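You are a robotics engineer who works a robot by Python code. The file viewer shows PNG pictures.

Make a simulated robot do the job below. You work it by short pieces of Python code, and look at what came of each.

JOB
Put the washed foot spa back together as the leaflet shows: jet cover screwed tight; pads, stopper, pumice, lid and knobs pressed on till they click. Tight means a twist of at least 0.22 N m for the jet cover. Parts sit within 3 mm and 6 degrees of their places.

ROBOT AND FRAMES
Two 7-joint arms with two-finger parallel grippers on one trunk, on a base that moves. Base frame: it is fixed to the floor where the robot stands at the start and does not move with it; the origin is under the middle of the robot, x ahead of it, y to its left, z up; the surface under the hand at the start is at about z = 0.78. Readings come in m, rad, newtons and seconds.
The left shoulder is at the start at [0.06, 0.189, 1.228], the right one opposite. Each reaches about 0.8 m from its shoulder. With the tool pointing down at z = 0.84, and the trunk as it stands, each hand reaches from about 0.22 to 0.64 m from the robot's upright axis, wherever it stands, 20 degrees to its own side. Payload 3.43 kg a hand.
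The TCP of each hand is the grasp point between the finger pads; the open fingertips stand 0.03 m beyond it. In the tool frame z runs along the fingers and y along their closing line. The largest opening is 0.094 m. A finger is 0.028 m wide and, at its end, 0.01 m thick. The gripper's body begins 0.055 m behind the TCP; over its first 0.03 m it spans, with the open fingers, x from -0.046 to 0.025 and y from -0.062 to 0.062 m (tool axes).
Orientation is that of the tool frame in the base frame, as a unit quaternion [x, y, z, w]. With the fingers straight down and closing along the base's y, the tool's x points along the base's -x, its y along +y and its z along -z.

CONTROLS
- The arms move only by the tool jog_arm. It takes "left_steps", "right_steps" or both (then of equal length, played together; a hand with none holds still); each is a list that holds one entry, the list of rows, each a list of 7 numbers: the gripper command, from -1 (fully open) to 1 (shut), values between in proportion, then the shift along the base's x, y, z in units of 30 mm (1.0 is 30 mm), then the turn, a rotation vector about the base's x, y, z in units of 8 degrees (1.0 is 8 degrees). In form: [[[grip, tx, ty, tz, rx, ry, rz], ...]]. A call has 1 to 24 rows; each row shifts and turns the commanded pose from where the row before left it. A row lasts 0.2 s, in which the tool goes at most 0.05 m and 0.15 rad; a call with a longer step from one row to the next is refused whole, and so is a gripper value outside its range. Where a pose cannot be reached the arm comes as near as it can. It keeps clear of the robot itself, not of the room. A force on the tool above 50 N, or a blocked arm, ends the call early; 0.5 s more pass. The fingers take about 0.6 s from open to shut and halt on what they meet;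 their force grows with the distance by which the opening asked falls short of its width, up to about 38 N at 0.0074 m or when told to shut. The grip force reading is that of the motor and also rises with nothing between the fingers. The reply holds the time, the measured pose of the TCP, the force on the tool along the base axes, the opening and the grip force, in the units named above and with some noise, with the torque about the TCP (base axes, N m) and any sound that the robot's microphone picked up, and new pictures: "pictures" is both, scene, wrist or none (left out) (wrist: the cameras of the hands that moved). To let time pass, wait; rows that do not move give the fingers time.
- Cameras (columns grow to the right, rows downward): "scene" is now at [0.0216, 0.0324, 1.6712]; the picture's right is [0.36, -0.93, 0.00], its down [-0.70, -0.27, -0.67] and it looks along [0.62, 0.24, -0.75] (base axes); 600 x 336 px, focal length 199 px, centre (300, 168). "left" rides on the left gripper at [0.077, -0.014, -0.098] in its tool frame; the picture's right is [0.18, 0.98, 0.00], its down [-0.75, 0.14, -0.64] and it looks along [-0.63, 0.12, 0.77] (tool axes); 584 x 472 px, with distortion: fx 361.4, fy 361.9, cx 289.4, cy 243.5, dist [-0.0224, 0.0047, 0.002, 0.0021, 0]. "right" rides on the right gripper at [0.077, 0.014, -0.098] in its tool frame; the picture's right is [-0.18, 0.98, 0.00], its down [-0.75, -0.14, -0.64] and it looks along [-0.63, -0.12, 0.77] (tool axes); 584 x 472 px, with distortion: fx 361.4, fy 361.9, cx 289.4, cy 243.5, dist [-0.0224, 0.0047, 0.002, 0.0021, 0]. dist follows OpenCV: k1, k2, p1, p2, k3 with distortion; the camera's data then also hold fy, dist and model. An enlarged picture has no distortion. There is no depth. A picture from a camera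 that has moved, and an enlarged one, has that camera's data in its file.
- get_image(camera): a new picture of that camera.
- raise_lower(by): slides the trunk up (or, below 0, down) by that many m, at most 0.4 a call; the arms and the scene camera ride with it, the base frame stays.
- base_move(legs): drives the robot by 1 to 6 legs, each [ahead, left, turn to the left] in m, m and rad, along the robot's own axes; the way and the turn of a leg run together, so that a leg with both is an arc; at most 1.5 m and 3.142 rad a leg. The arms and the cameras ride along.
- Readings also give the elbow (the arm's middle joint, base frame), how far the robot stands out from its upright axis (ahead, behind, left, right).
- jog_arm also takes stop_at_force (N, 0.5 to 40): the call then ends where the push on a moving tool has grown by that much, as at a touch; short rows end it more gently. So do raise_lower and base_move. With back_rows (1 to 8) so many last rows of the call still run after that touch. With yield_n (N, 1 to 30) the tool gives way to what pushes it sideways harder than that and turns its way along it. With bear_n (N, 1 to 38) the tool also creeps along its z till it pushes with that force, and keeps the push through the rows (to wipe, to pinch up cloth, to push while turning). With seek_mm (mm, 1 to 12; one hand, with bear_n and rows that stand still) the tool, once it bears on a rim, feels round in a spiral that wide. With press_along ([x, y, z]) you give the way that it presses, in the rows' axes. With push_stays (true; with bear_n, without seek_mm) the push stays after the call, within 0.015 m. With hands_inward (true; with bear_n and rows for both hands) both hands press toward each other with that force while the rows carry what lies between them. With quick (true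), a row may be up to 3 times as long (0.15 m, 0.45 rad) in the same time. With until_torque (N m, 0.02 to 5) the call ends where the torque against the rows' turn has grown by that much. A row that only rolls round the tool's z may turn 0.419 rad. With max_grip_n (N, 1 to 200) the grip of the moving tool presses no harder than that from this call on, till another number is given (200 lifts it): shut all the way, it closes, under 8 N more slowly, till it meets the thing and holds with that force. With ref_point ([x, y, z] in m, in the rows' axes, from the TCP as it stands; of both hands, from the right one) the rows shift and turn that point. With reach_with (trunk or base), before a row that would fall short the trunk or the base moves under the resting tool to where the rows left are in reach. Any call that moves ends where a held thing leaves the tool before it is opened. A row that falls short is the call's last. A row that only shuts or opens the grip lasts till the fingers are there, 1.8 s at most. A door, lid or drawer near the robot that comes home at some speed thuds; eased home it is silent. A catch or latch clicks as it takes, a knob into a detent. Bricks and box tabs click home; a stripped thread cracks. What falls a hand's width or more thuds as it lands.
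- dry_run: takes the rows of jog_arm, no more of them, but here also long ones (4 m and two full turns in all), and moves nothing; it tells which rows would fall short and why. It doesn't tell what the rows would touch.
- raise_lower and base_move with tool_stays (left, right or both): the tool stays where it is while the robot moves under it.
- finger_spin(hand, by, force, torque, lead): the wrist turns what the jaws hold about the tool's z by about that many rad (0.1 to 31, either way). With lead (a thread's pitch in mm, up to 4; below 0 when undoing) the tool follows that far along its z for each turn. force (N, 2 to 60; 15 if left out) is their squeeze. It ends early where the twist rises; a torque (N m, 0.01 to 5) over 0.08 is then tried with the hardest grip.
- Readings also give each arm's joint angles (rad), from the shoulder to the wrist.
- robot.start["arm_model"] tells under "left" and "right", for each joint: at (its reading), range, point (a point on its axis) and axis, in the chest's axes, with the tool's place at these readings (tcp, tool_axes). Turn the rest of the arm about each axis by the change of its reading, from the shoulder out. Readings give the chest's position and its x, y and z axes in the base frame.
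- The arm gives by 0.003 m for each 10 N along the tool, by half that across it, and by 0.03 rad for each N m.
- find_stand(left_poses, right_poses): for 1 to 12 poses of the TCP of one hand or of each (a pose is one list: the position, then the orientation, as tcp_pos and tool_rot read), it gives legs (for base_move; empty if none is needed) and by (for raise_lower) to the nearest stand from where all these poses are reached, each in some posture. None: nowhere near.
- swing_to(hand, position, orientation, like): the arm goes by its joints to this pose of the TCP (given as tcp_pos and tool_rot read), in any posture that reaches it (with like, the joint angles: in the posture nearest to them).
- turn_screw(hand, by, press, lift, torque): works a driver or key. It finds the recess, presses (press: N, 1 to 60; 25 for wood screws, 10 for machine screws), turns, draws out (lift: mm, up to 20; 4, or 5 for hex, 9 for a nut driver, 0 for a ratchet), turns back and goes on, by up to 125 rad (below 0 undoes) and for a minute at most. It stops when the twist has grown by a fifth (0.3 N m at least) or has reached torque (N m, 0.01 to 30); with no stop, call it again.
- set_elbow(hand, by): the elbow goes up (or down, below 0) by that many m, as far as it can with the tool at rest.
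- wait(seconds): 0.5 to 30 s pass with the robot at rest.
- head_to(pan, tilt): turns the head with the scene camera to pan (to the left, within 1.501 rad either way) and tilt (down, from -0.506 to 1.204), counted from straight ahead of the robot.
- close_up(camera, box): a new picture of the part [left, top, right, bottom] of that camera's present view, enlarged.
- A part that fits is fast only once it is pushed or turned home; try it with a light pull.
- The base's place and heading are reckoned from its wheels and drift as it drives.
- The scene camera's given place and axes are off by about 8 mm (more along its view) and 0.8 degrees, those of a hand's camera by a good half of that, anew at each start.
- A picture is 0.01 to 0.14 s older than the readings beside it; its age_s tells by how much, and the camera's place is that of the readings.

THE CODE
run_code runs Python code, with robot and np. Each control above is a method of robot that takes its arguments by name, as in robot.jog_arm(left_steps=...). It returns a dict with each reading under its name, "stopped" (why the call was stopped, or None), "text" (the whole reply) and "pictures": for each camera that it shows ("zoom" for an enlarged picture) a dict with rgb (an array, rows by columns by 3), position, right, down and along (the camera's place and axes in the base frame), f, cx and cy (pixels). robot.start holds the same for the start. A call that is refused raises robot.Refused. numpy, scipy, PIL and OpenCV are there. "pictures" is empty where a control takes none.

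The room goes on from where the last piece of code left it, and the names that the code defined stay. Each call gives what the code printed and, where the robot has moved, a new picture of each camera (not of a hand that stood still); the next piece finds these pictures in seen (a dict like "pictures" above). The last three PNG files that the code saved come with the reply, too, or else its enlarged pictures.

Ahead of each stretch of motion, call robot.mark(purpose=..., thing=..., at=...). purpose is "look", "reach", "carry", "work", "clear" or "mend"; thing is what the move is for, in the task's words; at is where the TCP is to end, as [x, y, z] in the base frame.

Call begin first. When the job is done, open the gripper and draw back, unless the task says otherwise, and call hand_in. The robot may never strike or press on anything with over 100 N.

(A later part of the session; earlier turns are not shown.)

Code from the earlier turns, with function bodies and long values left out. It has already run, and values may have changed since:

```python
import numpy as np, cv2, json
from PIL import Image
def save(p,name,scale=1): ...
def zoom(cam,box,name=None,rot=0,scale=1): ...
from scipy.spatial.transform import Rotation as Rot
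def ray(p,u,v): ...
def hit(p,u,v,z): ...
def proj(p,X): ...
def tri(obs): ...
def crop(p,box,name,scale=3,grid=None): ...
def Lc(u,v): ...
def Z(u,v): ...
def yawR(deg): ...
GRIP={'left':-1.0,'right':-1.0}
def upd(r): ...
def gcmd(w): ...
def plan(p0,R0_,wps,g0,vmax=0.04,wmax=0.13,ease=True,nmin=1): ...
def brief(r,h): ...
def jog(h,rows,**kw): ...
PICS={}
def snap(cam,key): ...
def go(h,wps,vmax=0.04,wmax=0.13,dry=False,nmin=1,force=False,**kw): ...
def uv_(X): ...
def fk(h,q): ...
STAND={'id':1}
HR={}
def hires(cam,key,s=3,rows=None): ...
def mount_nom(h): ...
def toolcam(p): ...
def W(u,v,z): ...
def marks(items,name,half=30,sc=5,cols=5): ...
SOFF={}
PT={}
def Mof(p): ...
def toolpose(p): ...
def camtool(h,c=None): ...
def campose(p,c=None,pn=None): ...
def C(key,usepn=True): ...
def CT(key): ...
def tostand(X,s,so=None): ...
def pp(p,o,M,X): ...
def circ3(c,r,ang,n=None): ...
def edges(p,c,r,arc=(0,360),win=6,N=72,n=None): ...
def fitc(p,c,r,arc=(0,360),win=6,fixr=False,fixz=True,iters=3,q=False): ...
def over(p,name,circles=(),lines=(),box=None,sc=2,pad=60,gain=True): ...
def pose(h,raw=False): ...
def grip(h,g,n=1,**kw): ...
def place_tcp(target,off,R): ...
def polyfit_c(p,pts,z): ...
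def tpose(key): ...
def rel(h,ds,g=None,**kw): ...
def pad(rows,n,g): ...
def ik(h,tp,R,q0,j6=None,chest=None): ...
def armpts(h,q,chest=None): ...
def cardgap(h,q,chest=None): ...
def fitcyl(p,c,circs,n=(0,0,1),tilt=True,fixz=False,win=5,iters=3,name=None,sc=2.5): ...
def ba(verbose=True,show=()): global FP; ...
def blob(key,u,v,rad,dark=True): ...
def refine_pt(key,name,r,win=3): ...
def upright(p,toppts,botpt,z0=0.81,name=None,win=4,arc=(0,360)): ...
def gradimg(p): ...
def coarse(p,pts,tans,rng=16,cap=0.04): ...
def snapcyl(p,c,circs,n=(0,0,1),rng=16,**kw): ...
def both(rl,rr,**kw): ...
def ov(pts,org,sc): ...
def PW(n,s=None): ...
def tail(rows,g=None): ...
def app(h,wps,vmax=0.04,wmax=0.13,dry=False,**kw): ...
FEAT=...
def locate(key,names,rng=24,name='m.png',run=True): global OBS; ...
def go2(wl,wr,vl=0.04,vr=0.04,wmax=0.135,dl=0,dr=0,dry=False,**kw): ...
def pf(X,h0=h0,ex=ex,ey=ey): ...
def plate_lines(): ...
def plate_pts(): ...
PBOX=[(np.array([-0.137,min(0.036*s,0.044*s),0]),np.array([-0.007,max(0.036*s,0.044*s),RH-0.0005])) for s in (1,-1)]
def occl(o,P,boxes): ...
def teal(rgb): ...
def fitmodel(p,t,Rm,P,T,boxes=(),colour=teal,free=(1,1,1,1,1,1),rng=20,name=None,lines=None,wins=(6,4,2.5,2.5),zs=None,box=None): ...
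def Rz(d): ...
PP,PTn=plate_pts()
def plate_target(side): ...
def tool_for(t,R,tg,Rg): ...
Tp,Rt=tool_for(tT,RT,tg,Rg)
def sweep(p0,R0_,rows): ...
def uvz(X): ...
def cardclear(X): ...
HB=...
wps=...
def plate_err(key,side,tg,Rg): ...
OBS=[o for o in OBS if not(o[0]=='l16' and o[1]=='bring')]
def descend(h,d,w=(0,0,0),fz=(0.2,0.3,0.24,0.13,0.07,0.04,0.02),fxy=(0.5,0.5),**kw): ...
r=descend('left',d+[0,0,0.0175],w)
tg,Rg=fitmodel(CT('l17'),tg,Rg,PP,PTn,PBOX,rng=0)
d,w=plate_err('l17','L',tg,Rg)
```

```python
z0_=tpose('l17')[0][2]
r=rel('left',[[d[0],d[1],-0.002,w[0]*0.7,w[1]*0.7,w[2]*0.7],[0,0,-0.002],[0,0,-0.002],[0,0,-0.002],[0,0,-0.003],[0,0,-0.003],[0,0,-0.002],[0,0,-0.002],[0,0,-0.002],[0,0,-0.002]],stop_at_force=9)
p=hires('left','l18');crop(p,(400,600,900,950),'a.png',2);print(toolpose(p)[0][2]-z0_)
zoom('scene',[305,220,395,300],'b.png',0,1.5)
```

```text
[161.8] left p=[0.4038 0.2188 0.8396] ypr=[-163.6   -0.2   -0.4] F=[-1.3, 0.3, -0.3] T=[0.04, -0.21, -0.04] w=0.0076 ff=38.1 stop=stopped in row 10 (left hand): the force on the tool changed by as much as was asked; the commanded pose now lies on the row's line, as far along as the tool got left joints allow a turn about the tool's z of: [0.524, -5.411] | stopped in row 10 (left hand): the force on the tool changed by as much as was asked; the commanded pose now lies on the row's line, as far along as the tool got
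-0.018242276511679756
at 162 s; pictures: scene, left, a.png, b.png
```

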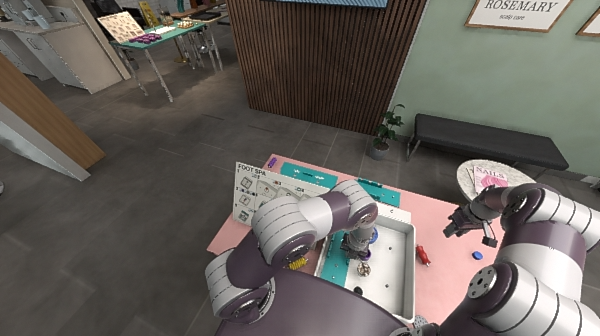

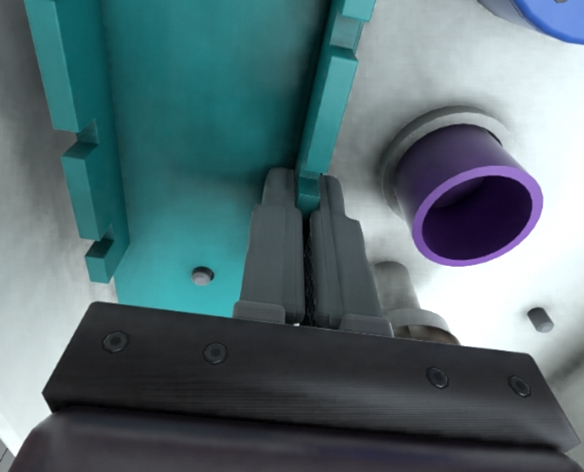

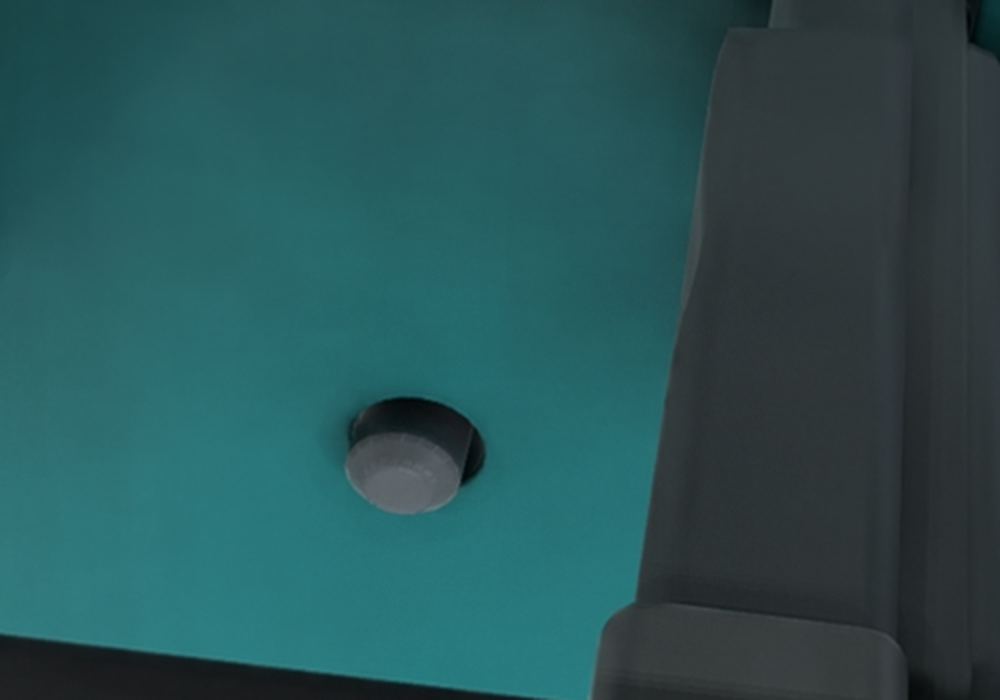

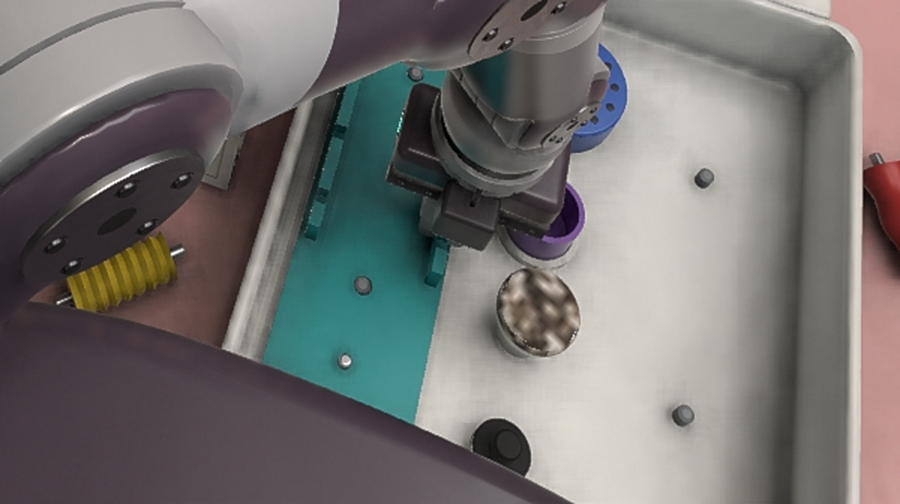

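```python
def uvp(X): return np.round(uv_(X),4)
p=PICS['L3'];a=hit(p,307,165,0.795);b=hit(p,337,214,0.795);print(uvp(a),uvp(b),uvp((a+b)/2),np.degrees(np.arctan2(*(b-a)[1::-1])))
p=PICS['L2'];a=hit(p,175,98,0.795);b=hit(p,146,149,0.795);print(uvp(a),uvp(b),uvp((a+b)/2),np.degrees(np.arctan2(*(b-a)[1::-1])))
# roller size from the far ones
p=C('l2');za=PT['pax'][2];print('axle z',za,PT['yax'])
for uv in [(1164.6,189.6),(1208,203),(1465,264),(1478,266)]: print(uv,uvp(hit(p,*uv,za)))
p=C('l3');print('yellow r',np.linalg.norm(hit(p,845,815,za)-hit(p,988,815,za))/2,'axle r',np.linalg.norm(hit(p,896,781,za)-hit(p,933,781,za))/2,np.linalg.norm(hit(p,915,817,za)-PT['yax']))
p=C('r15');print('red',uvp(hit(p,283,251,za)),uvp(hit(p,327,285,za)),np.linalg.norm(hit(p,279,333,za)-hit(p,374,237,za))/2)
p=C('r22');print('red',uvp(hit(p,853,323,za)),uvp(hit(p,601,497,za)),np.linalg.norm(hit(p,853,323,za)-hit(p,601,497,za)))
p=C('l8');print('purple',uvp(hit(p,1041,553,za)),uvp(hit(p,1346,592,za)))
p=C('l9');print('purple r',np.linalg.norm(hit(p,1530,766,za)-hit(p,1530,902,za))/2,np.linalg.norm(hit(p,1562,746,za)-hit(p,1562,920,za))/2)
```

```text
[0.3222 0.3134 0.795 ] [0.3853 0.2499 0.795 ] [0.3537 0.2817 0.795 ] -29.05269421428623
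[0.3259 0.3256 0.795 ] [0.3863 0.2635 0.795 ] [0.3561 0.2946 0.795 ] -29.71642401535375
axle z 0.794987925156389 [0.5145 0.7271 0.7941]
(1164.6, 189.6) [0.7762 0.6452 0.795 ]
(1208, 203) [0.7885 0.6442 0.795 ]
(1465, 264) [0.8627 0.6418 0.795 ]
(1478, 266) [0.8664 0.6419 0.795 ]
yellow r 0.015774577686040847 axle r 0.00397005699492938 0.010007902943605538
red [ 0.6071 -0.1722  0.795 ] [ 0.5981 -0.1783  0.795 ] 0.018487008467225775
red [ 0.5286 -0.2125  0.795 ] [ 0.6069 -0.1719  0.795 ] 0.08819755645705067
purple [0.7461 0.2026 0.795 ] [0.8359 0.2055 0.795 ]
purple r 0.01917574417749053 0.02468453443138809
at 162 s; pictures: none, as the robot has not moved
```

```python
pl,_=pose('left');Y=W(0.355,0.288,0.795)
wps=[([pl[0],pl[1],0.93],None,None),(W(0.41,0.15,0.96),yawR(-115),None),(W(0.36,0.27,0.95),yawR(-50),gcmd(0.05)),(Y+[0,0,0.10],yawR(-29.4),None)]
for p_,R_ in sweep(*pose('left'),plan(*pose('left'),wps,1,0.04,0.143)): print(np.round(uv_(p_),3),'%.3f'%cardclear(p_+R_.apply(HB)),end='; ')
if app('left',wps,wmax=0.143,dry=True):
    robot.mark(purpose='clear',thing='foot plate',at=[float(pl[0]),float(pl[1]),0.93])
    r=grip('left',gcmd(0.02))
    robot.mark(purpose='reach',thing='yellow roller',at=list(map(float,Y+[0,0,0.025])))
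    r=app('left',wps,wmax=0.143);print(r['left_joint angles'])
    p=hires('left','l19');save(p,'a.png');zoom('scene',[305,215,395,295],'b.png',0,1.5)
```

```text
[0.449 0.099 0.863] 0.080; [0.449 0.099 0.902] 0.090; [0.447 0.101 0.931] 0.097; [0.441 0.11  0.936] 0.078; [0.434 0.118 0.941] 0.065; [0.428 0.127 0.946] 0.065; [0.421 0.135 0.951] 0.076; [0.415 0.144 0.956] 0.071; [0.408 0.154 0.96 ] 0.071; [0.402 0.169 0.958] 0.080; [0.396 0.183 0.957] 0.095; [0.39  0.198 0.956] 0.097; [0.384 0.213 0.955] 0.098; [0.378 0.228 0.954] 0.105; [0.371 0.243 0.952] 0.108; [0.365 0.258 0.951] 0.105; [0.36  0.271 0.947] 0.105; [0.358 0.278 0.925] 0.094; [0.356 0.285 0.904] 0.085; [0.355 0.288 0.895] 0.082; 22 every row is in reach
[162.3] left p=[0.4024 0.2187 0.8403] ypr=[-163.4   -0.2   -0.4] F=[-0.6, 1.1, 0.3] T=[-0.04, 0.01, 0.03] w=0.0194 ff=0.1 stop=None left joints allow a turn about the tool's z of: [0.524, -5.411]
[167.0] left p=[0.2611 0.3751 0.8948] ypr=[-29.7   0.2   0.2] F=[-0.8, -0.2, 0.1] T=[0.02, -0.02, -0.04] w=0.0497 ff=0.0 stop=None left joints allow a turn about the tool's z of: [5.236, -6.283]
[-0.262, 0.234, 1.166, 1.859, 0.033, -0.117, -0.578]
at 167 s; pictures: scene, left, a.png, b.png
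```

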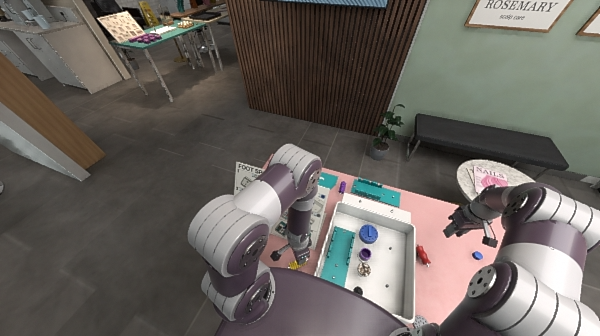

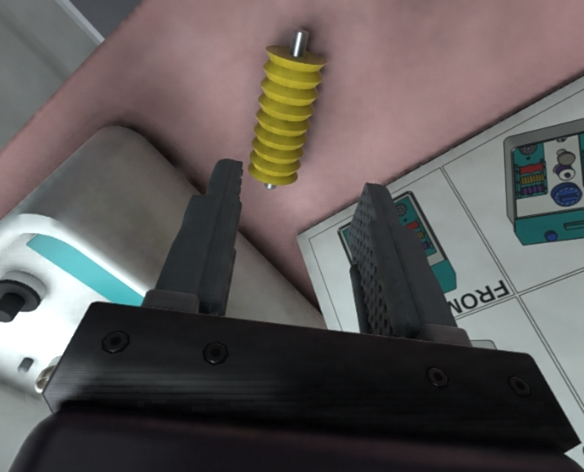

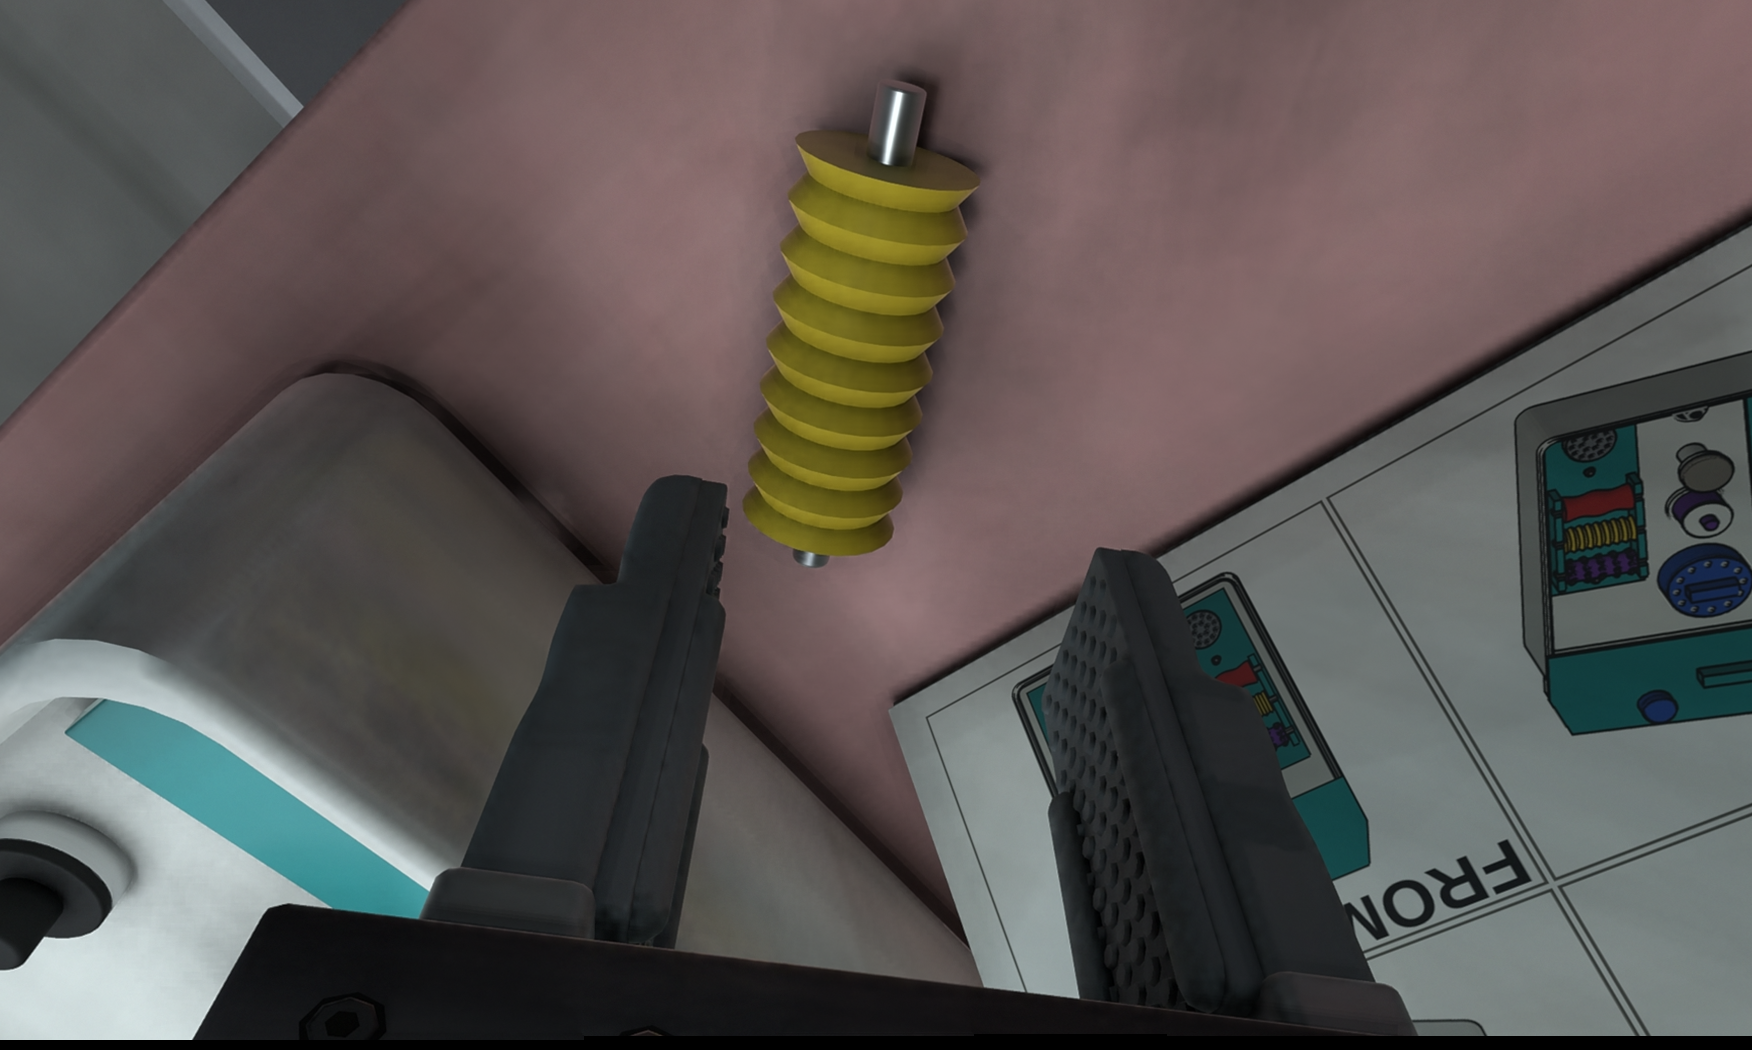

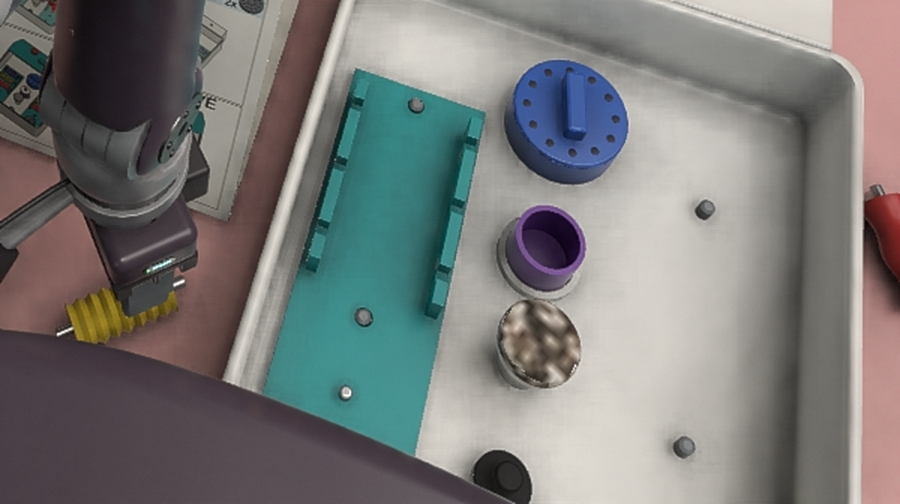

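```python
def roller_model(kind,oc,dims):
    """edge points and tangents in the roller's frame (x along its axis, +x end toward the camera); oc: camera there"""
    L,Rr,A=dims;P=[];T=[];ph=np.arctan2(oc[2],oc[1]);D=np.hypot(oc[1],oc[2])
    def arc(x,r,a0,a1,st=8):
        for a in ph+np.radians(np.arange(a0,a1+0.1,st)): P.append([x,r*np.cos(a),r*np.sin(a)]);T.append([0,-np.sin(a),np.cos(a)])
    def sil(x0,x1,r,n=6):
        for s in (1,-1):
            a=ph+s*np.arccos(r/D)
            for x in np.linspace(x0,x1,n): P.append([x,r*np.cos(a),r*np.sin(a)]);T.append([1,0,0])
    arc(A,0.004,-180,170,15);sil(L+0.002,A-0.001,0.004);arc(L,0.004,-70,70,20)
    arc(L,Rr,-150,150,6)
    if kind=='yellow':
        for x in np.linspace(L,-L,9)[1:]: arc(x,Rr,-72,72,12)
    else: arc(-L,Rr,-75,75,5)
    if kind=='purple': sil(-L+0.002,L-0.002,Rr,16)
    if kind=='red':
        xs=np.linspace(-L,L,41);rs=REDP(xs,L,Rr);dr=np.gradient(rs,xs)
        for x,r,k in list(zip(xs,rs,dr))[1:-1]:
            c=(r+k*(oc[0]-x))/D
            if abs(c)<0.9:
                for s in (1,-1):
                    a=ph+s*np.arccos(c);P.append([x,r*np.cos(a),r*np.sin(a)]);v=np.array([1,k*np.cos(a),k*np.sin(a)]);T.append(v/np.linalg.norm(v))
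    return np.array(P),np.array(T)
DIMS={'yellow':(0.034,0.0157,0.045),'red':(0.034,0.0165,0.045),'purple':(0.034,0.0135,0.045)}
RW={'a':0.0022}
def REDP(x,L,Rr): return Rr-RW['a']+RW['a']*np.cos(2*np.pi*x/L)
def fitroller(p,kind,t,Rm,free=(1,1,0,0,0,1),rng=24,name=None,pad=70,sc=2,hide=None):
    for it in range(2):
        oc=Rm.T@(p['position']-t);P,T=roller_model(kind,oc,DIMS[kind])
        if hide is not None: k=~hide(t+P@Rm.T);P,T=P[k],T[k]
        t,Rm=fitmodel(p,t,Rm,P,T,colour=None,free=free,rng=rng if it==0 else 0,wins=(6,4,3) if it==0 else (2.5,2.5))
    if name:
        a=proj(p,t+P@Rm.T);x0,y0=np.maximum(a.min(0)-pad,0).astype(int);x1,y1=(a.max(0)+pad).astype(int);sc=min(sc,1100/(y1-y0),1500/(x1-x0))
        im=cv2.warpAffine(p['rgb'],np.array([[sc,0,-x0*sc],[0,sc,-y0*sc]],float),(int((x1-x0)*sc),int((y1-y0)*sc)),flags=cv2.INTER_CUBIC)
        im=((im/255.)**0.7*255).astype(np.uint8)
        for q_ in (a-[x0,y0])*sc: cv2.circle(im,(int(q_[0]*16),int(q_[1]*16)),22,(255,0,0) if kind!='red' else (0,255,0),-1,cv2.LINE_AA,4)
        Image.fromarray(im).save(name)
    return t,Rm
def rinit(p,near,far,z=0.7955,A=0.045):
    a=hit(p,*near,z);b=hit(p,*far,z);d=(a-b)/np.linalg.norm(a-b);print('len',np.linalg.norm(a-b));return a-A*d,Rz(np.degrees(np.arctan2(d[1],d[0])))
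p=C('l19');t,Rm=rinit(p,(902,88),(810,560))
for L,Rr in [(0.034,0.0157),(0.035,0.0157),(0.034,0.016),(0.033,0.0157)]:
    DIMS['yellow']=(L,Rr,0.045);print(L,Rr);ty,Ry=fitroller(p,'yellow',t,Rm,free=(1,1,1,0,0,1),rng=8)
DIMS['yellow']=(0.034,0.0157,0.045);ty,Ry=fitroller(p,'yellow',t,Rm,free=(1,1,1,0,0,1),rng=8,name='a.png')
```

```text
len 0.08965555041103752
0.034 0.0157
model t [0.2495 0.3702 0.7955] ypr [149.37   0.     0.  ] n 196 of 199 inl 0.98
model t [0.2495 0.3702 0.7955] ypr [149.37   0.     0.  ] n 196 of 199 inl 0.98
0.035 0.0157
model t [0.2514 0.3694 0.7905] ypr [149.42   0.     0.  ] n 194 of 199 inl 0.76
model t [0.2514 0.3694 0.7905] ypr [149.42   0.     0.  ] n 195 of 199 inl 0.80
0.034 0.016
model t [0.2496 0.3702 0.7948] ypr [149.41   0.     0.  ] n 196 of 199 inl 0.98
model t [0.2496 0.3702 0.7948] ypr [149.4   0.    0. ] n 196 of 199 inl 0.98
0.033 0.0157
model t [0.2497 0.37   0.7962] ypr [149.36   0.     0.  ] n 176 of 199 inl 0.52
model t [0.2498 0.37   0.7962] ypr [149.34   0.     0.  ] n 173 of 199 inl 0.67
model t [0.2495 0.3702 0.7955] ypr [149.37   0.     0.  ] n 196 of 199 inl 0.98
model t [0.2495 0.3702 0.7955] ypr [149.37   0.     0.  ] n 196 of 199 inl 0.98
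at 167 s; pictures: a.png
```

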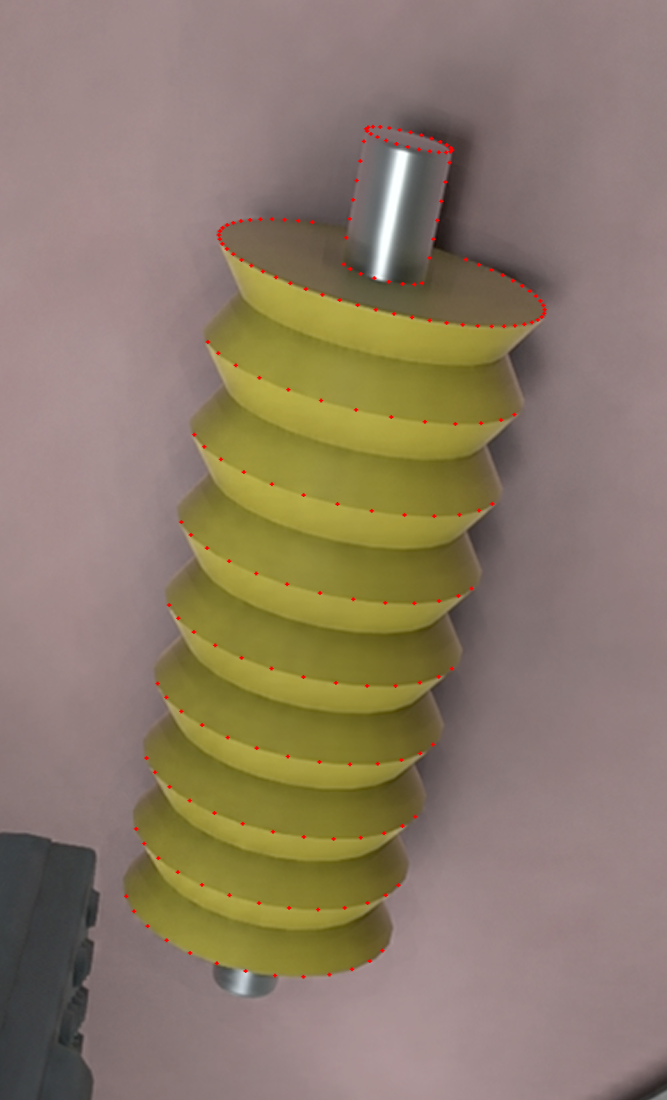

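```python
DIMS['yellow']=(0.034,0.016,0.045)
def roller_grasp_delta(key,t,Rm,depth=0.004):
    tp,R=tpose(key);yw=np.degrees(np.arctan2(Rm[1,0],Rm[0,0]))-180;Rt=yawR(yw).as_matrix()
    return t+[0,0,0.03-depth]-tp,np.degrees(Rot.from_matrix(Rt@R.T).as_rotvec())
d,w=roller_grasp_delta('l19',ty,Ry);print(d,w)
GRIP['left']=gcmd(0.046);r=descend('left',d,w)
p=hires('left','l20');tp,R=toolpose(p)
tg,Rg=fitroller(CT('l20'),'yellow',R.T@(ty-tp),R.T@Ry,free=(1,1,1,0,0,1),name='a.png')
```

```text
[-0.0115 -0.0039 -0.0732] [-0.2592 -0.1289 -1.1576]
[168.9] left p=[0.2483 0.3704 0.8213] ypr=[-30.6   0.1  -0. ] F=[-0.1, 0.2, -0.3] T=[0.02, -0.02, 0.01] w=0.0456 ff=0.1 stop=None left joints allow a turn about the tool's z of: [2.618, -3.491]
model t [-0.0011  0.0007  0.0257] ypr [  0.18  -0.06 179.85] n 199 of 199 inl 0.87
model t [-0.0011  0.0007  0.0257] ypr [  0.17  -0.06 179.85] n 199 of 199 inl 0.87
at 169 s; pictures: scene, left, a.png
```

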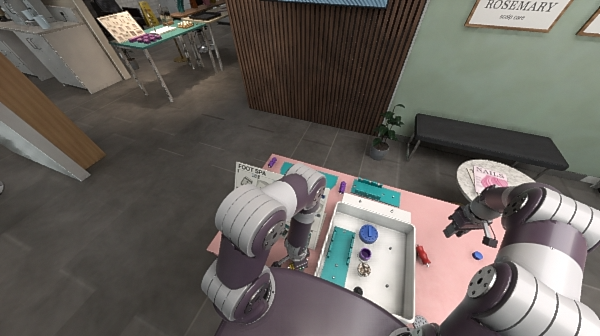

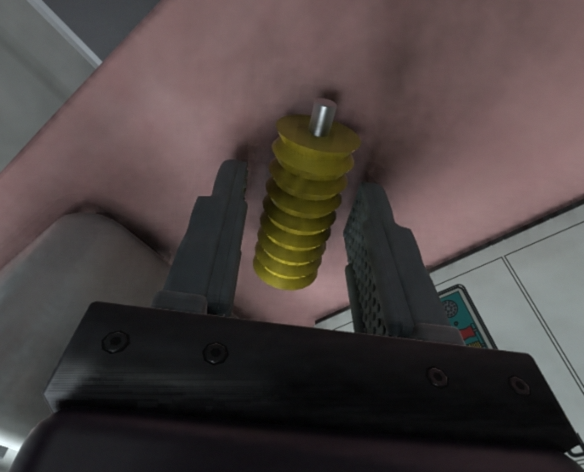

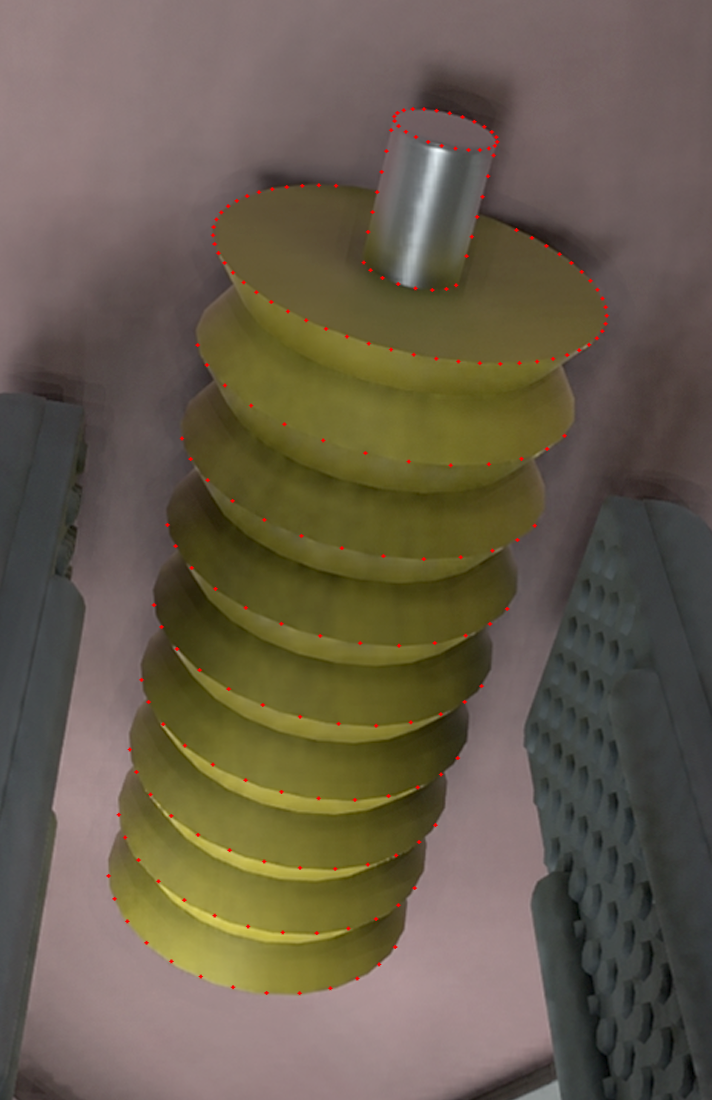

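```python
pl,_=pose('left')
wl=[([pl[0],pl[1],0.91],None,None),(W(0.35,0.29,0.985),yawR(-74),None)]
wr=[(W(0.68,-0.025,0.955),yawR(-74.8),gcmd(0.03))]
if go2(wl,wr,vl=0.03,wmax=0.145,dry=True):
    robot.mark(purpose='carry',thing='yellow roller (left hand); right hand reaches for the second foot plate',at=list(map(float,W(0.47,0.138,0.86))))
    r=grip('left',1.0,max_grip_n=20)
    r=go2(wl,wr,vl=0.03,wmax=0.145);print(r['left_joint angles'],r['right_joint angles'])
    robot.mark(purpose='reach',thing='second foot plate',at=[0.7456,0.2674,0.821])
    r=upd(robot.base_move(legs=[[0.10,0.07,0]]));STAND['id']=3;print(r['robot x, y, heading'],uvp(np.r_[r['robot x, y, heading'][:2],0]),r['stopped'])
    p=hires('right','r24');tp1,Rp1=fitmodel(C('r24'),[0.7594,0.3693,0.7878],Rz(105.17),PP,PTn,PBOX,free=(1,1,1,0,0,1),name='a.png',rng=30)
```

```text
17 every row is in reach
[170.2] left p=[0.2483 0.3702 0.8213] ypr=[-30.6  -0.2  -0.4] F=[0.1, -0.4, 0.1] T=[-0.01, 0.0, -0.02] w=0.0301 ff=18.1 stop=None left joints allow a turn about the tool's z of: [2.618, -3.491]
[174.7] left p=[0.2556 0.3739 0.9856] ypr=[-74.2   0.1  -0.1] F=[0.6, -0.2, -0.3] T=[-0.02, -0.01, 0.03] w=0.0301 ff=18.0 stop=None left joints allow a turn about the tool's z of: [4.189, -0.698] | right joints allow a turn about the tool's z of: [1.396, -4.538]
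[174.7] right p=[0.659  0.1644 0.9548] ypr=[-74.6   0.    0. ] F=[0.0, 0.7, 0.1] T=[0.04, 0.0, 0.0] w=0.0294 ff=0.1 stop=None left joints allow a turn about the tool's z of: [4.189, -0.698] | right joints allow a turn about the tool's z of: [1.396, -4.538]
[-0.264, 0.087, 0.787, 2.255, -0.216, 0.01, -1.107] [-0.019, 0.927, 0.489, 0.873, 0.0, 0.852, 1.613]
[0.1326, 0.2682, 0.296] [0.2018 0.2209 0.    ] None
model t [0.7594 0.3701 0.789 ] ypr [105.19   0.     0.  ] n 130 of 141 inl 0.85
at 177 s; pictures: scene, right, left, a.png
```

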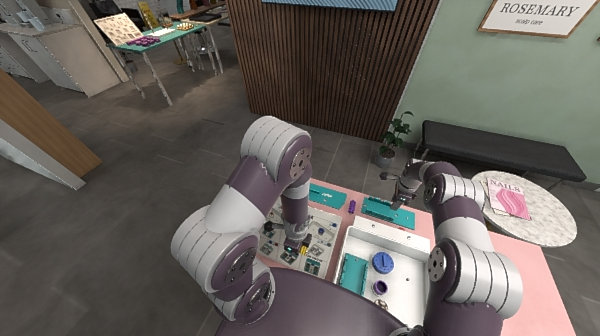

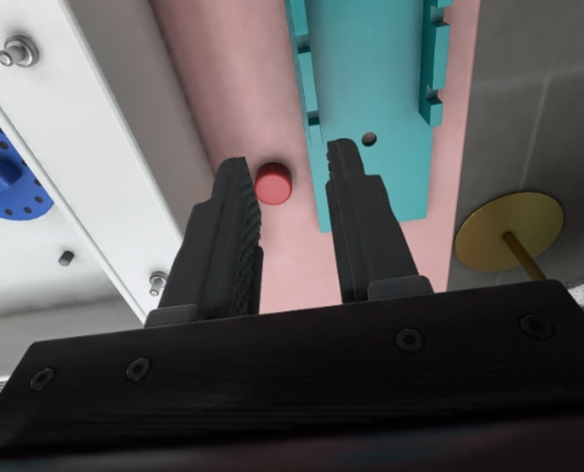

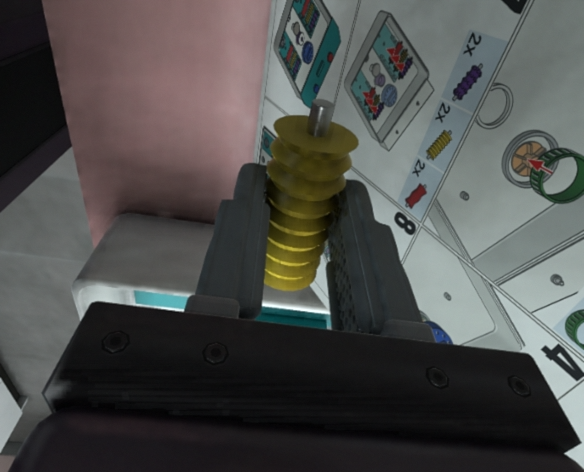

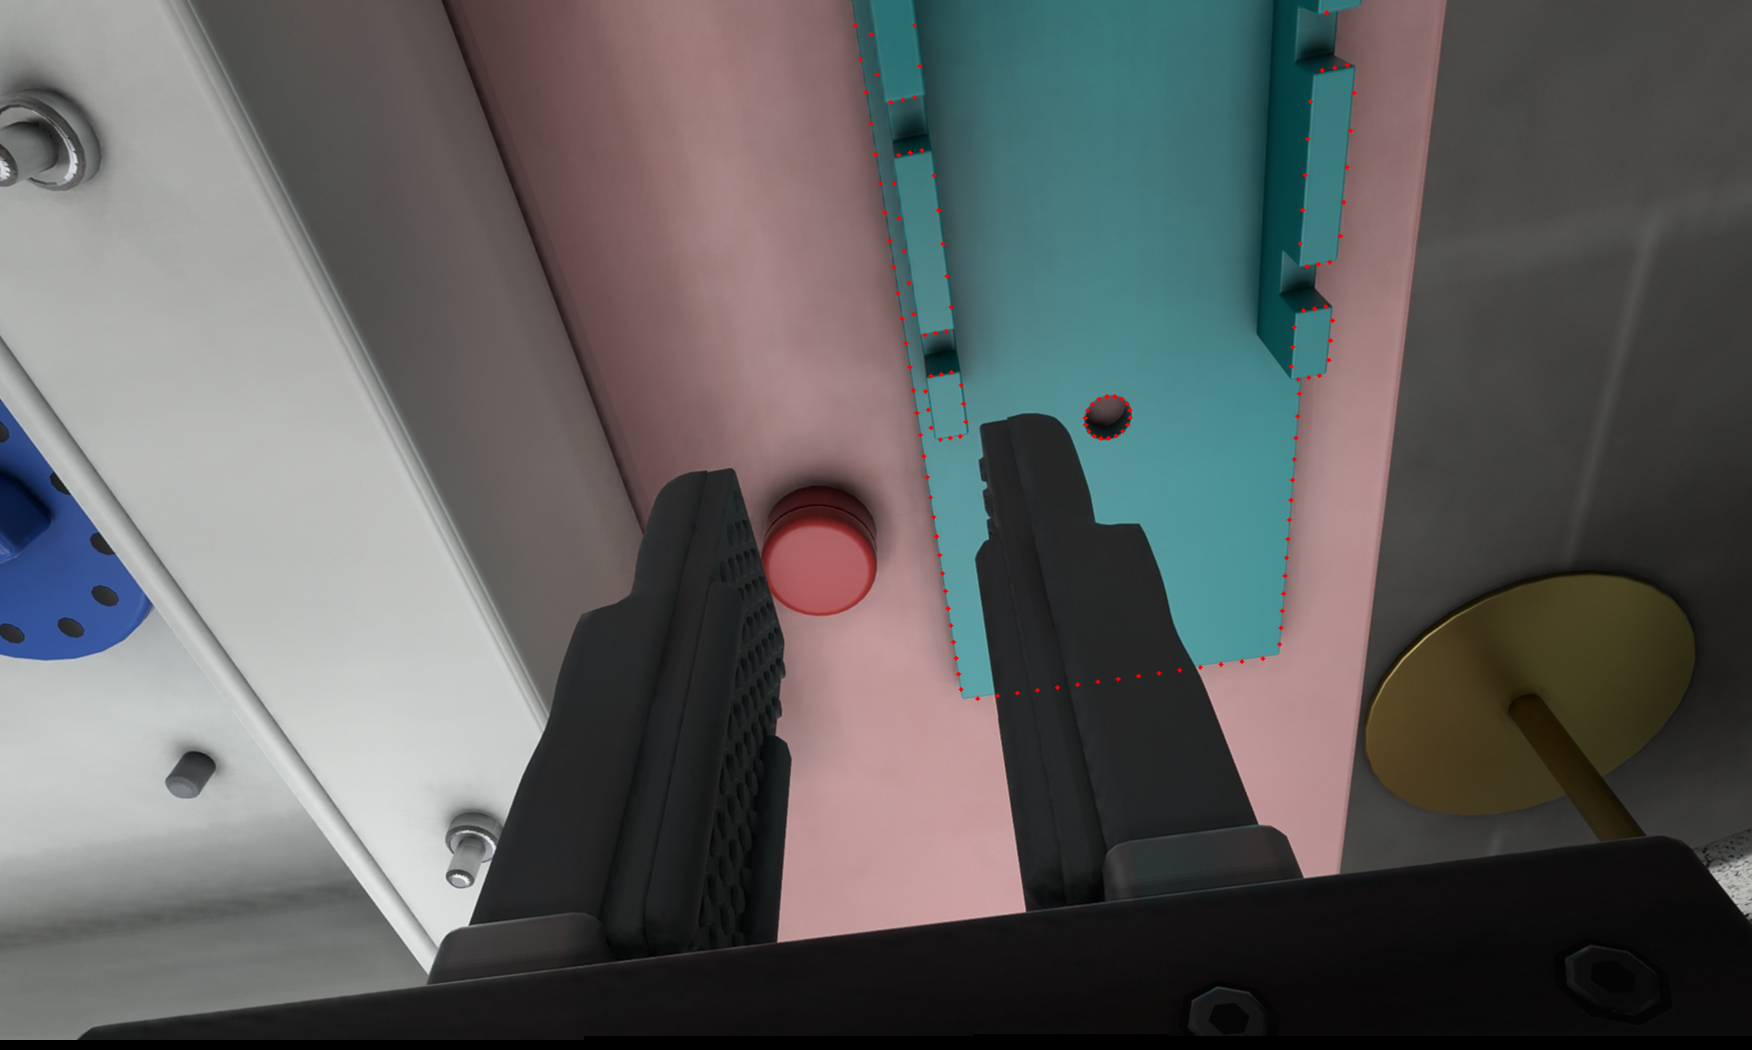

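```python
import inspect
print(STAND, SOFF)
print(pose('left')[0],pose('right')[0])
print(list(PT.keys()))
print(list(FEAT.keys()))
```

```text
{'id': 3} {2: array([ 0.0001, -0.0001, -0.0003])}
[0.3293 0.4693 0.9869] [0.7356 0.2618 0.9549]
['imp', 'p1pin', 'p1h1', 'p1c1', 'p1r1', 'p1r2', 'pin', 'pinbase', 'pegFR', 'pegFL', 'seat', 'pax', 'gring', 'yax', 'lidc1', 'stc', 'ch11', 'ch0', 'ch1', 'ch10', 'ch6', 'rax', 'pegNR', 'bring', 'stdisc', 'stknob', 'post', 'k0', 'k1', 'k2', 'k11', 'k10', 'k9', 'k8', 'k7', 'btop', 'seam', 'lidc2', 'seamb', 'drain', 'pegNL']
['drain', 'btop', 'bring', 'pegFL', 'pegFR', 'pegNL', 'pegNR', 'k0', 'k1', 'k2', 'k3', 'k4', 'k5', 'k6', 'k7', 'k8', 'k9', 'k10', 'k11']
at 177 s; pictures: none, as the robot has not moved
```

```python
print(DIMS,RW,REDP)
save(HR['r24'],'a.png')
```

```text
{'yellow': (0.034, 0.016, 0.045), 'red': (0.034, 0.0165, 0.045), 'purple': (0.034, 0.0135, 0.045)} {'a': 0.0022} <function REDP at 0x7f7cd2e7e700>
at 177 s; pictures: a.png
```

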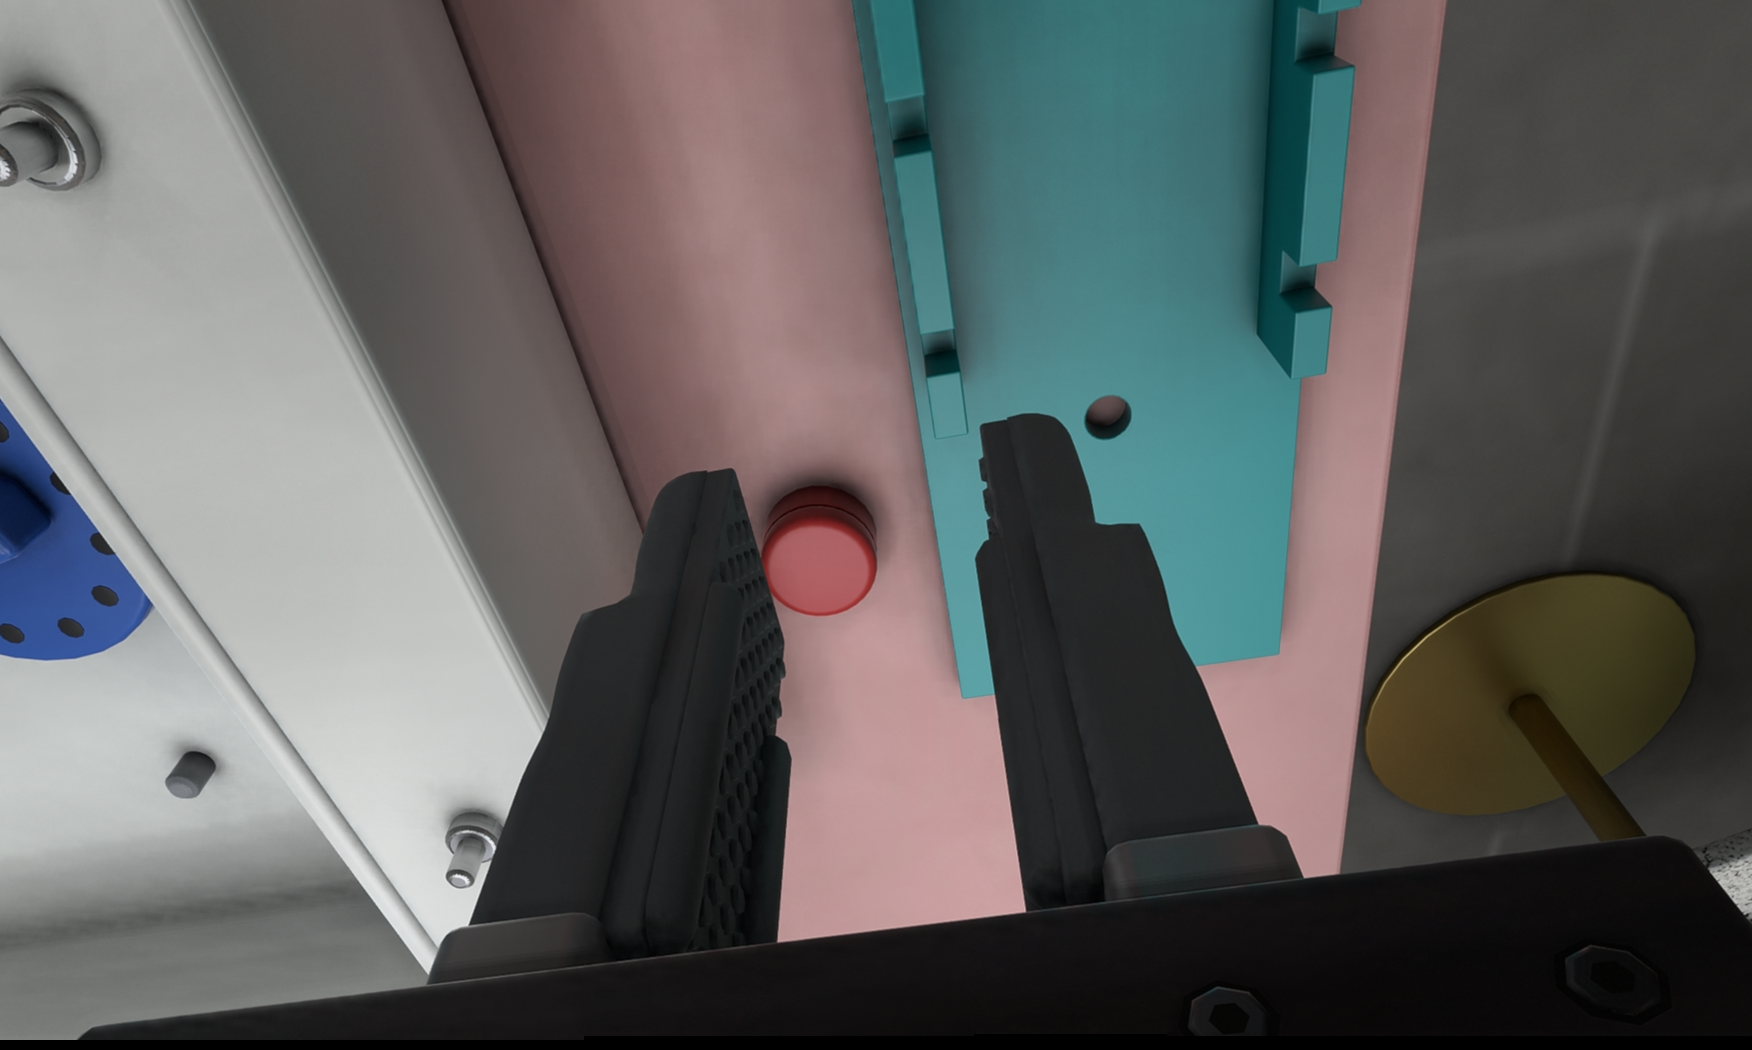

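```python
p=C('r24')
for n in ['pegFR','p1h1','k0','k1','k2','k11','k10','k9','k8','k7']:
    print(n,PT[n],np.round(proj(p,PT[n])[0],1))
print([o for o in OBS if o[1] in ('p1h1','shR','shL')])
marks([('r24','pegFR',182,786),('r24','p1h1',1108,417),('r24','shR',459,881),('r24','shL',3,167)],'m.png',half=30,sc=5,cols=4)
s=hires('scene','s30');save(s,'a.png')
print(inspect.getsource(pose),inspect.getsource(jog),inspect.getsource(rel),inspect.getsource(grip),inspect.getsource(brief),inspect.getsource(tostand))
```

```text
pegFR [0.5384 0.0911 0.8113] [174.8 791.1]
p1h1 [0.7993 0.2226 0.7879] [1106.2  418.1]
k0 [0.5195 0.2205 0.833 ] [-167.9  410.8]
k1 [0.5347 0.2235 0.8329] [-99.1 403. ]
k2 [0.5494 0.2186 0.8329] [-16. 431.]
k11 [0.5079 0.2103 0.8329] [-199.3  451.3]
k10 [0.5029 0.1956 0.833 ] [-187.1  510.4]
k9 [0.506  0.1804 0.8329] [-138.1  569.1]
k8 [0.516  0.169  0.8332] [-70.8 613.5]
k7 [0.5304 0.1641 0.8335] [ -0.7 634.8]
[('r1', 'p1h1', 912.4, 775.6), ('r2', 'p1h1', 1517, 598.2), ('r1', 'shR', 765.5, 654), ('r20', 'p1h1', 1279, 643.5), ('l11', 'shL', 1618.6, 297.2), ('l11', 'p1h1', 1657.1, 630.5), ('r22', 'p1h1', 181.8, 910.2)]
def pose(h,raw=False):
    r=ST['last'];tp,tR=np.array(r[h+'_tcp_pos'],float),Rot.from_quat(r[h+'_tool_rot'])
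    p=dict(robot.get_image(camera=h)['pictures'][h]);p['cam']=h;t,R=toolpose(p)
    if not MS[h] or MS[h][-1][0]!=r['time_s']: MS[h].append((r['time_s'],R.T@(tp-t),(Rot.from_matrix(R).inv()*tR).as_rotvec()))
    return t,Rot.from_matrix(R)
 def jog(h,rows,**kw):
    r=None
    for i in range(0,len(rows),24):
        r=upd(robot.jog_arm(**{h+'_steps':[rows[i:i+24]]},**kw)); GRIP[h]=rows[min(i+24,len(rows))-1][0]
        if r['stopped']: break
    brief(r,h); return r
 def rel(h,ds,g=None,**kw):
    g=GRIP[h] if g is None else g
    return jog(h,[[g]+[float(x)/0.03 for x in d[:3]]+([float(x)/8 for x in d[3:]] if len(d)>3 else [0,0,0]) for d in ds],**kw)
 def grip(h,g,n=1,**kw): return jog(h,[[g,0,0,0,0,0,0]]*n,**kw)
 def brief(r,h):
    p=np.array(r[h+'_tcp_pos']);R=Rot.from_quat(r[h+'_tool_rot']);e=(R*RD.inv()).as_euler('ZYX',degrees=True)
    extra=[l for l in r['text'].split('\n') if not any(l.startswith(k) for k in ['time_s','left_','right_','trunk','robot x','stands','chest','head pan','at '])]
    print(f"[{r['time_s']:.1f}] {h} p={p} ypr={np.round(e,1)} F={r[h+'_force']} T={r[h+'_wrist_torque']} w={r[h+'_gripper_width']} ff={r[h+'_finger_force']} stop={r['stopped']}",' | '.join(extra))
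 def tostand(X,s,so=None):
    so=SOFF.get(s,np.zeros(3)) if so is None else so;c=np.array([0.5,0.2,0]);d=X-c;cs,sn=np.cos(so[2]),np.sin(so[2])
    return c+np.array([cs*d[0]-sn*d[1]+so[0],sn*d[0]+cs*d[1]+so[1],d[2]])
at 177 s; pictures: m.png, a.png
```

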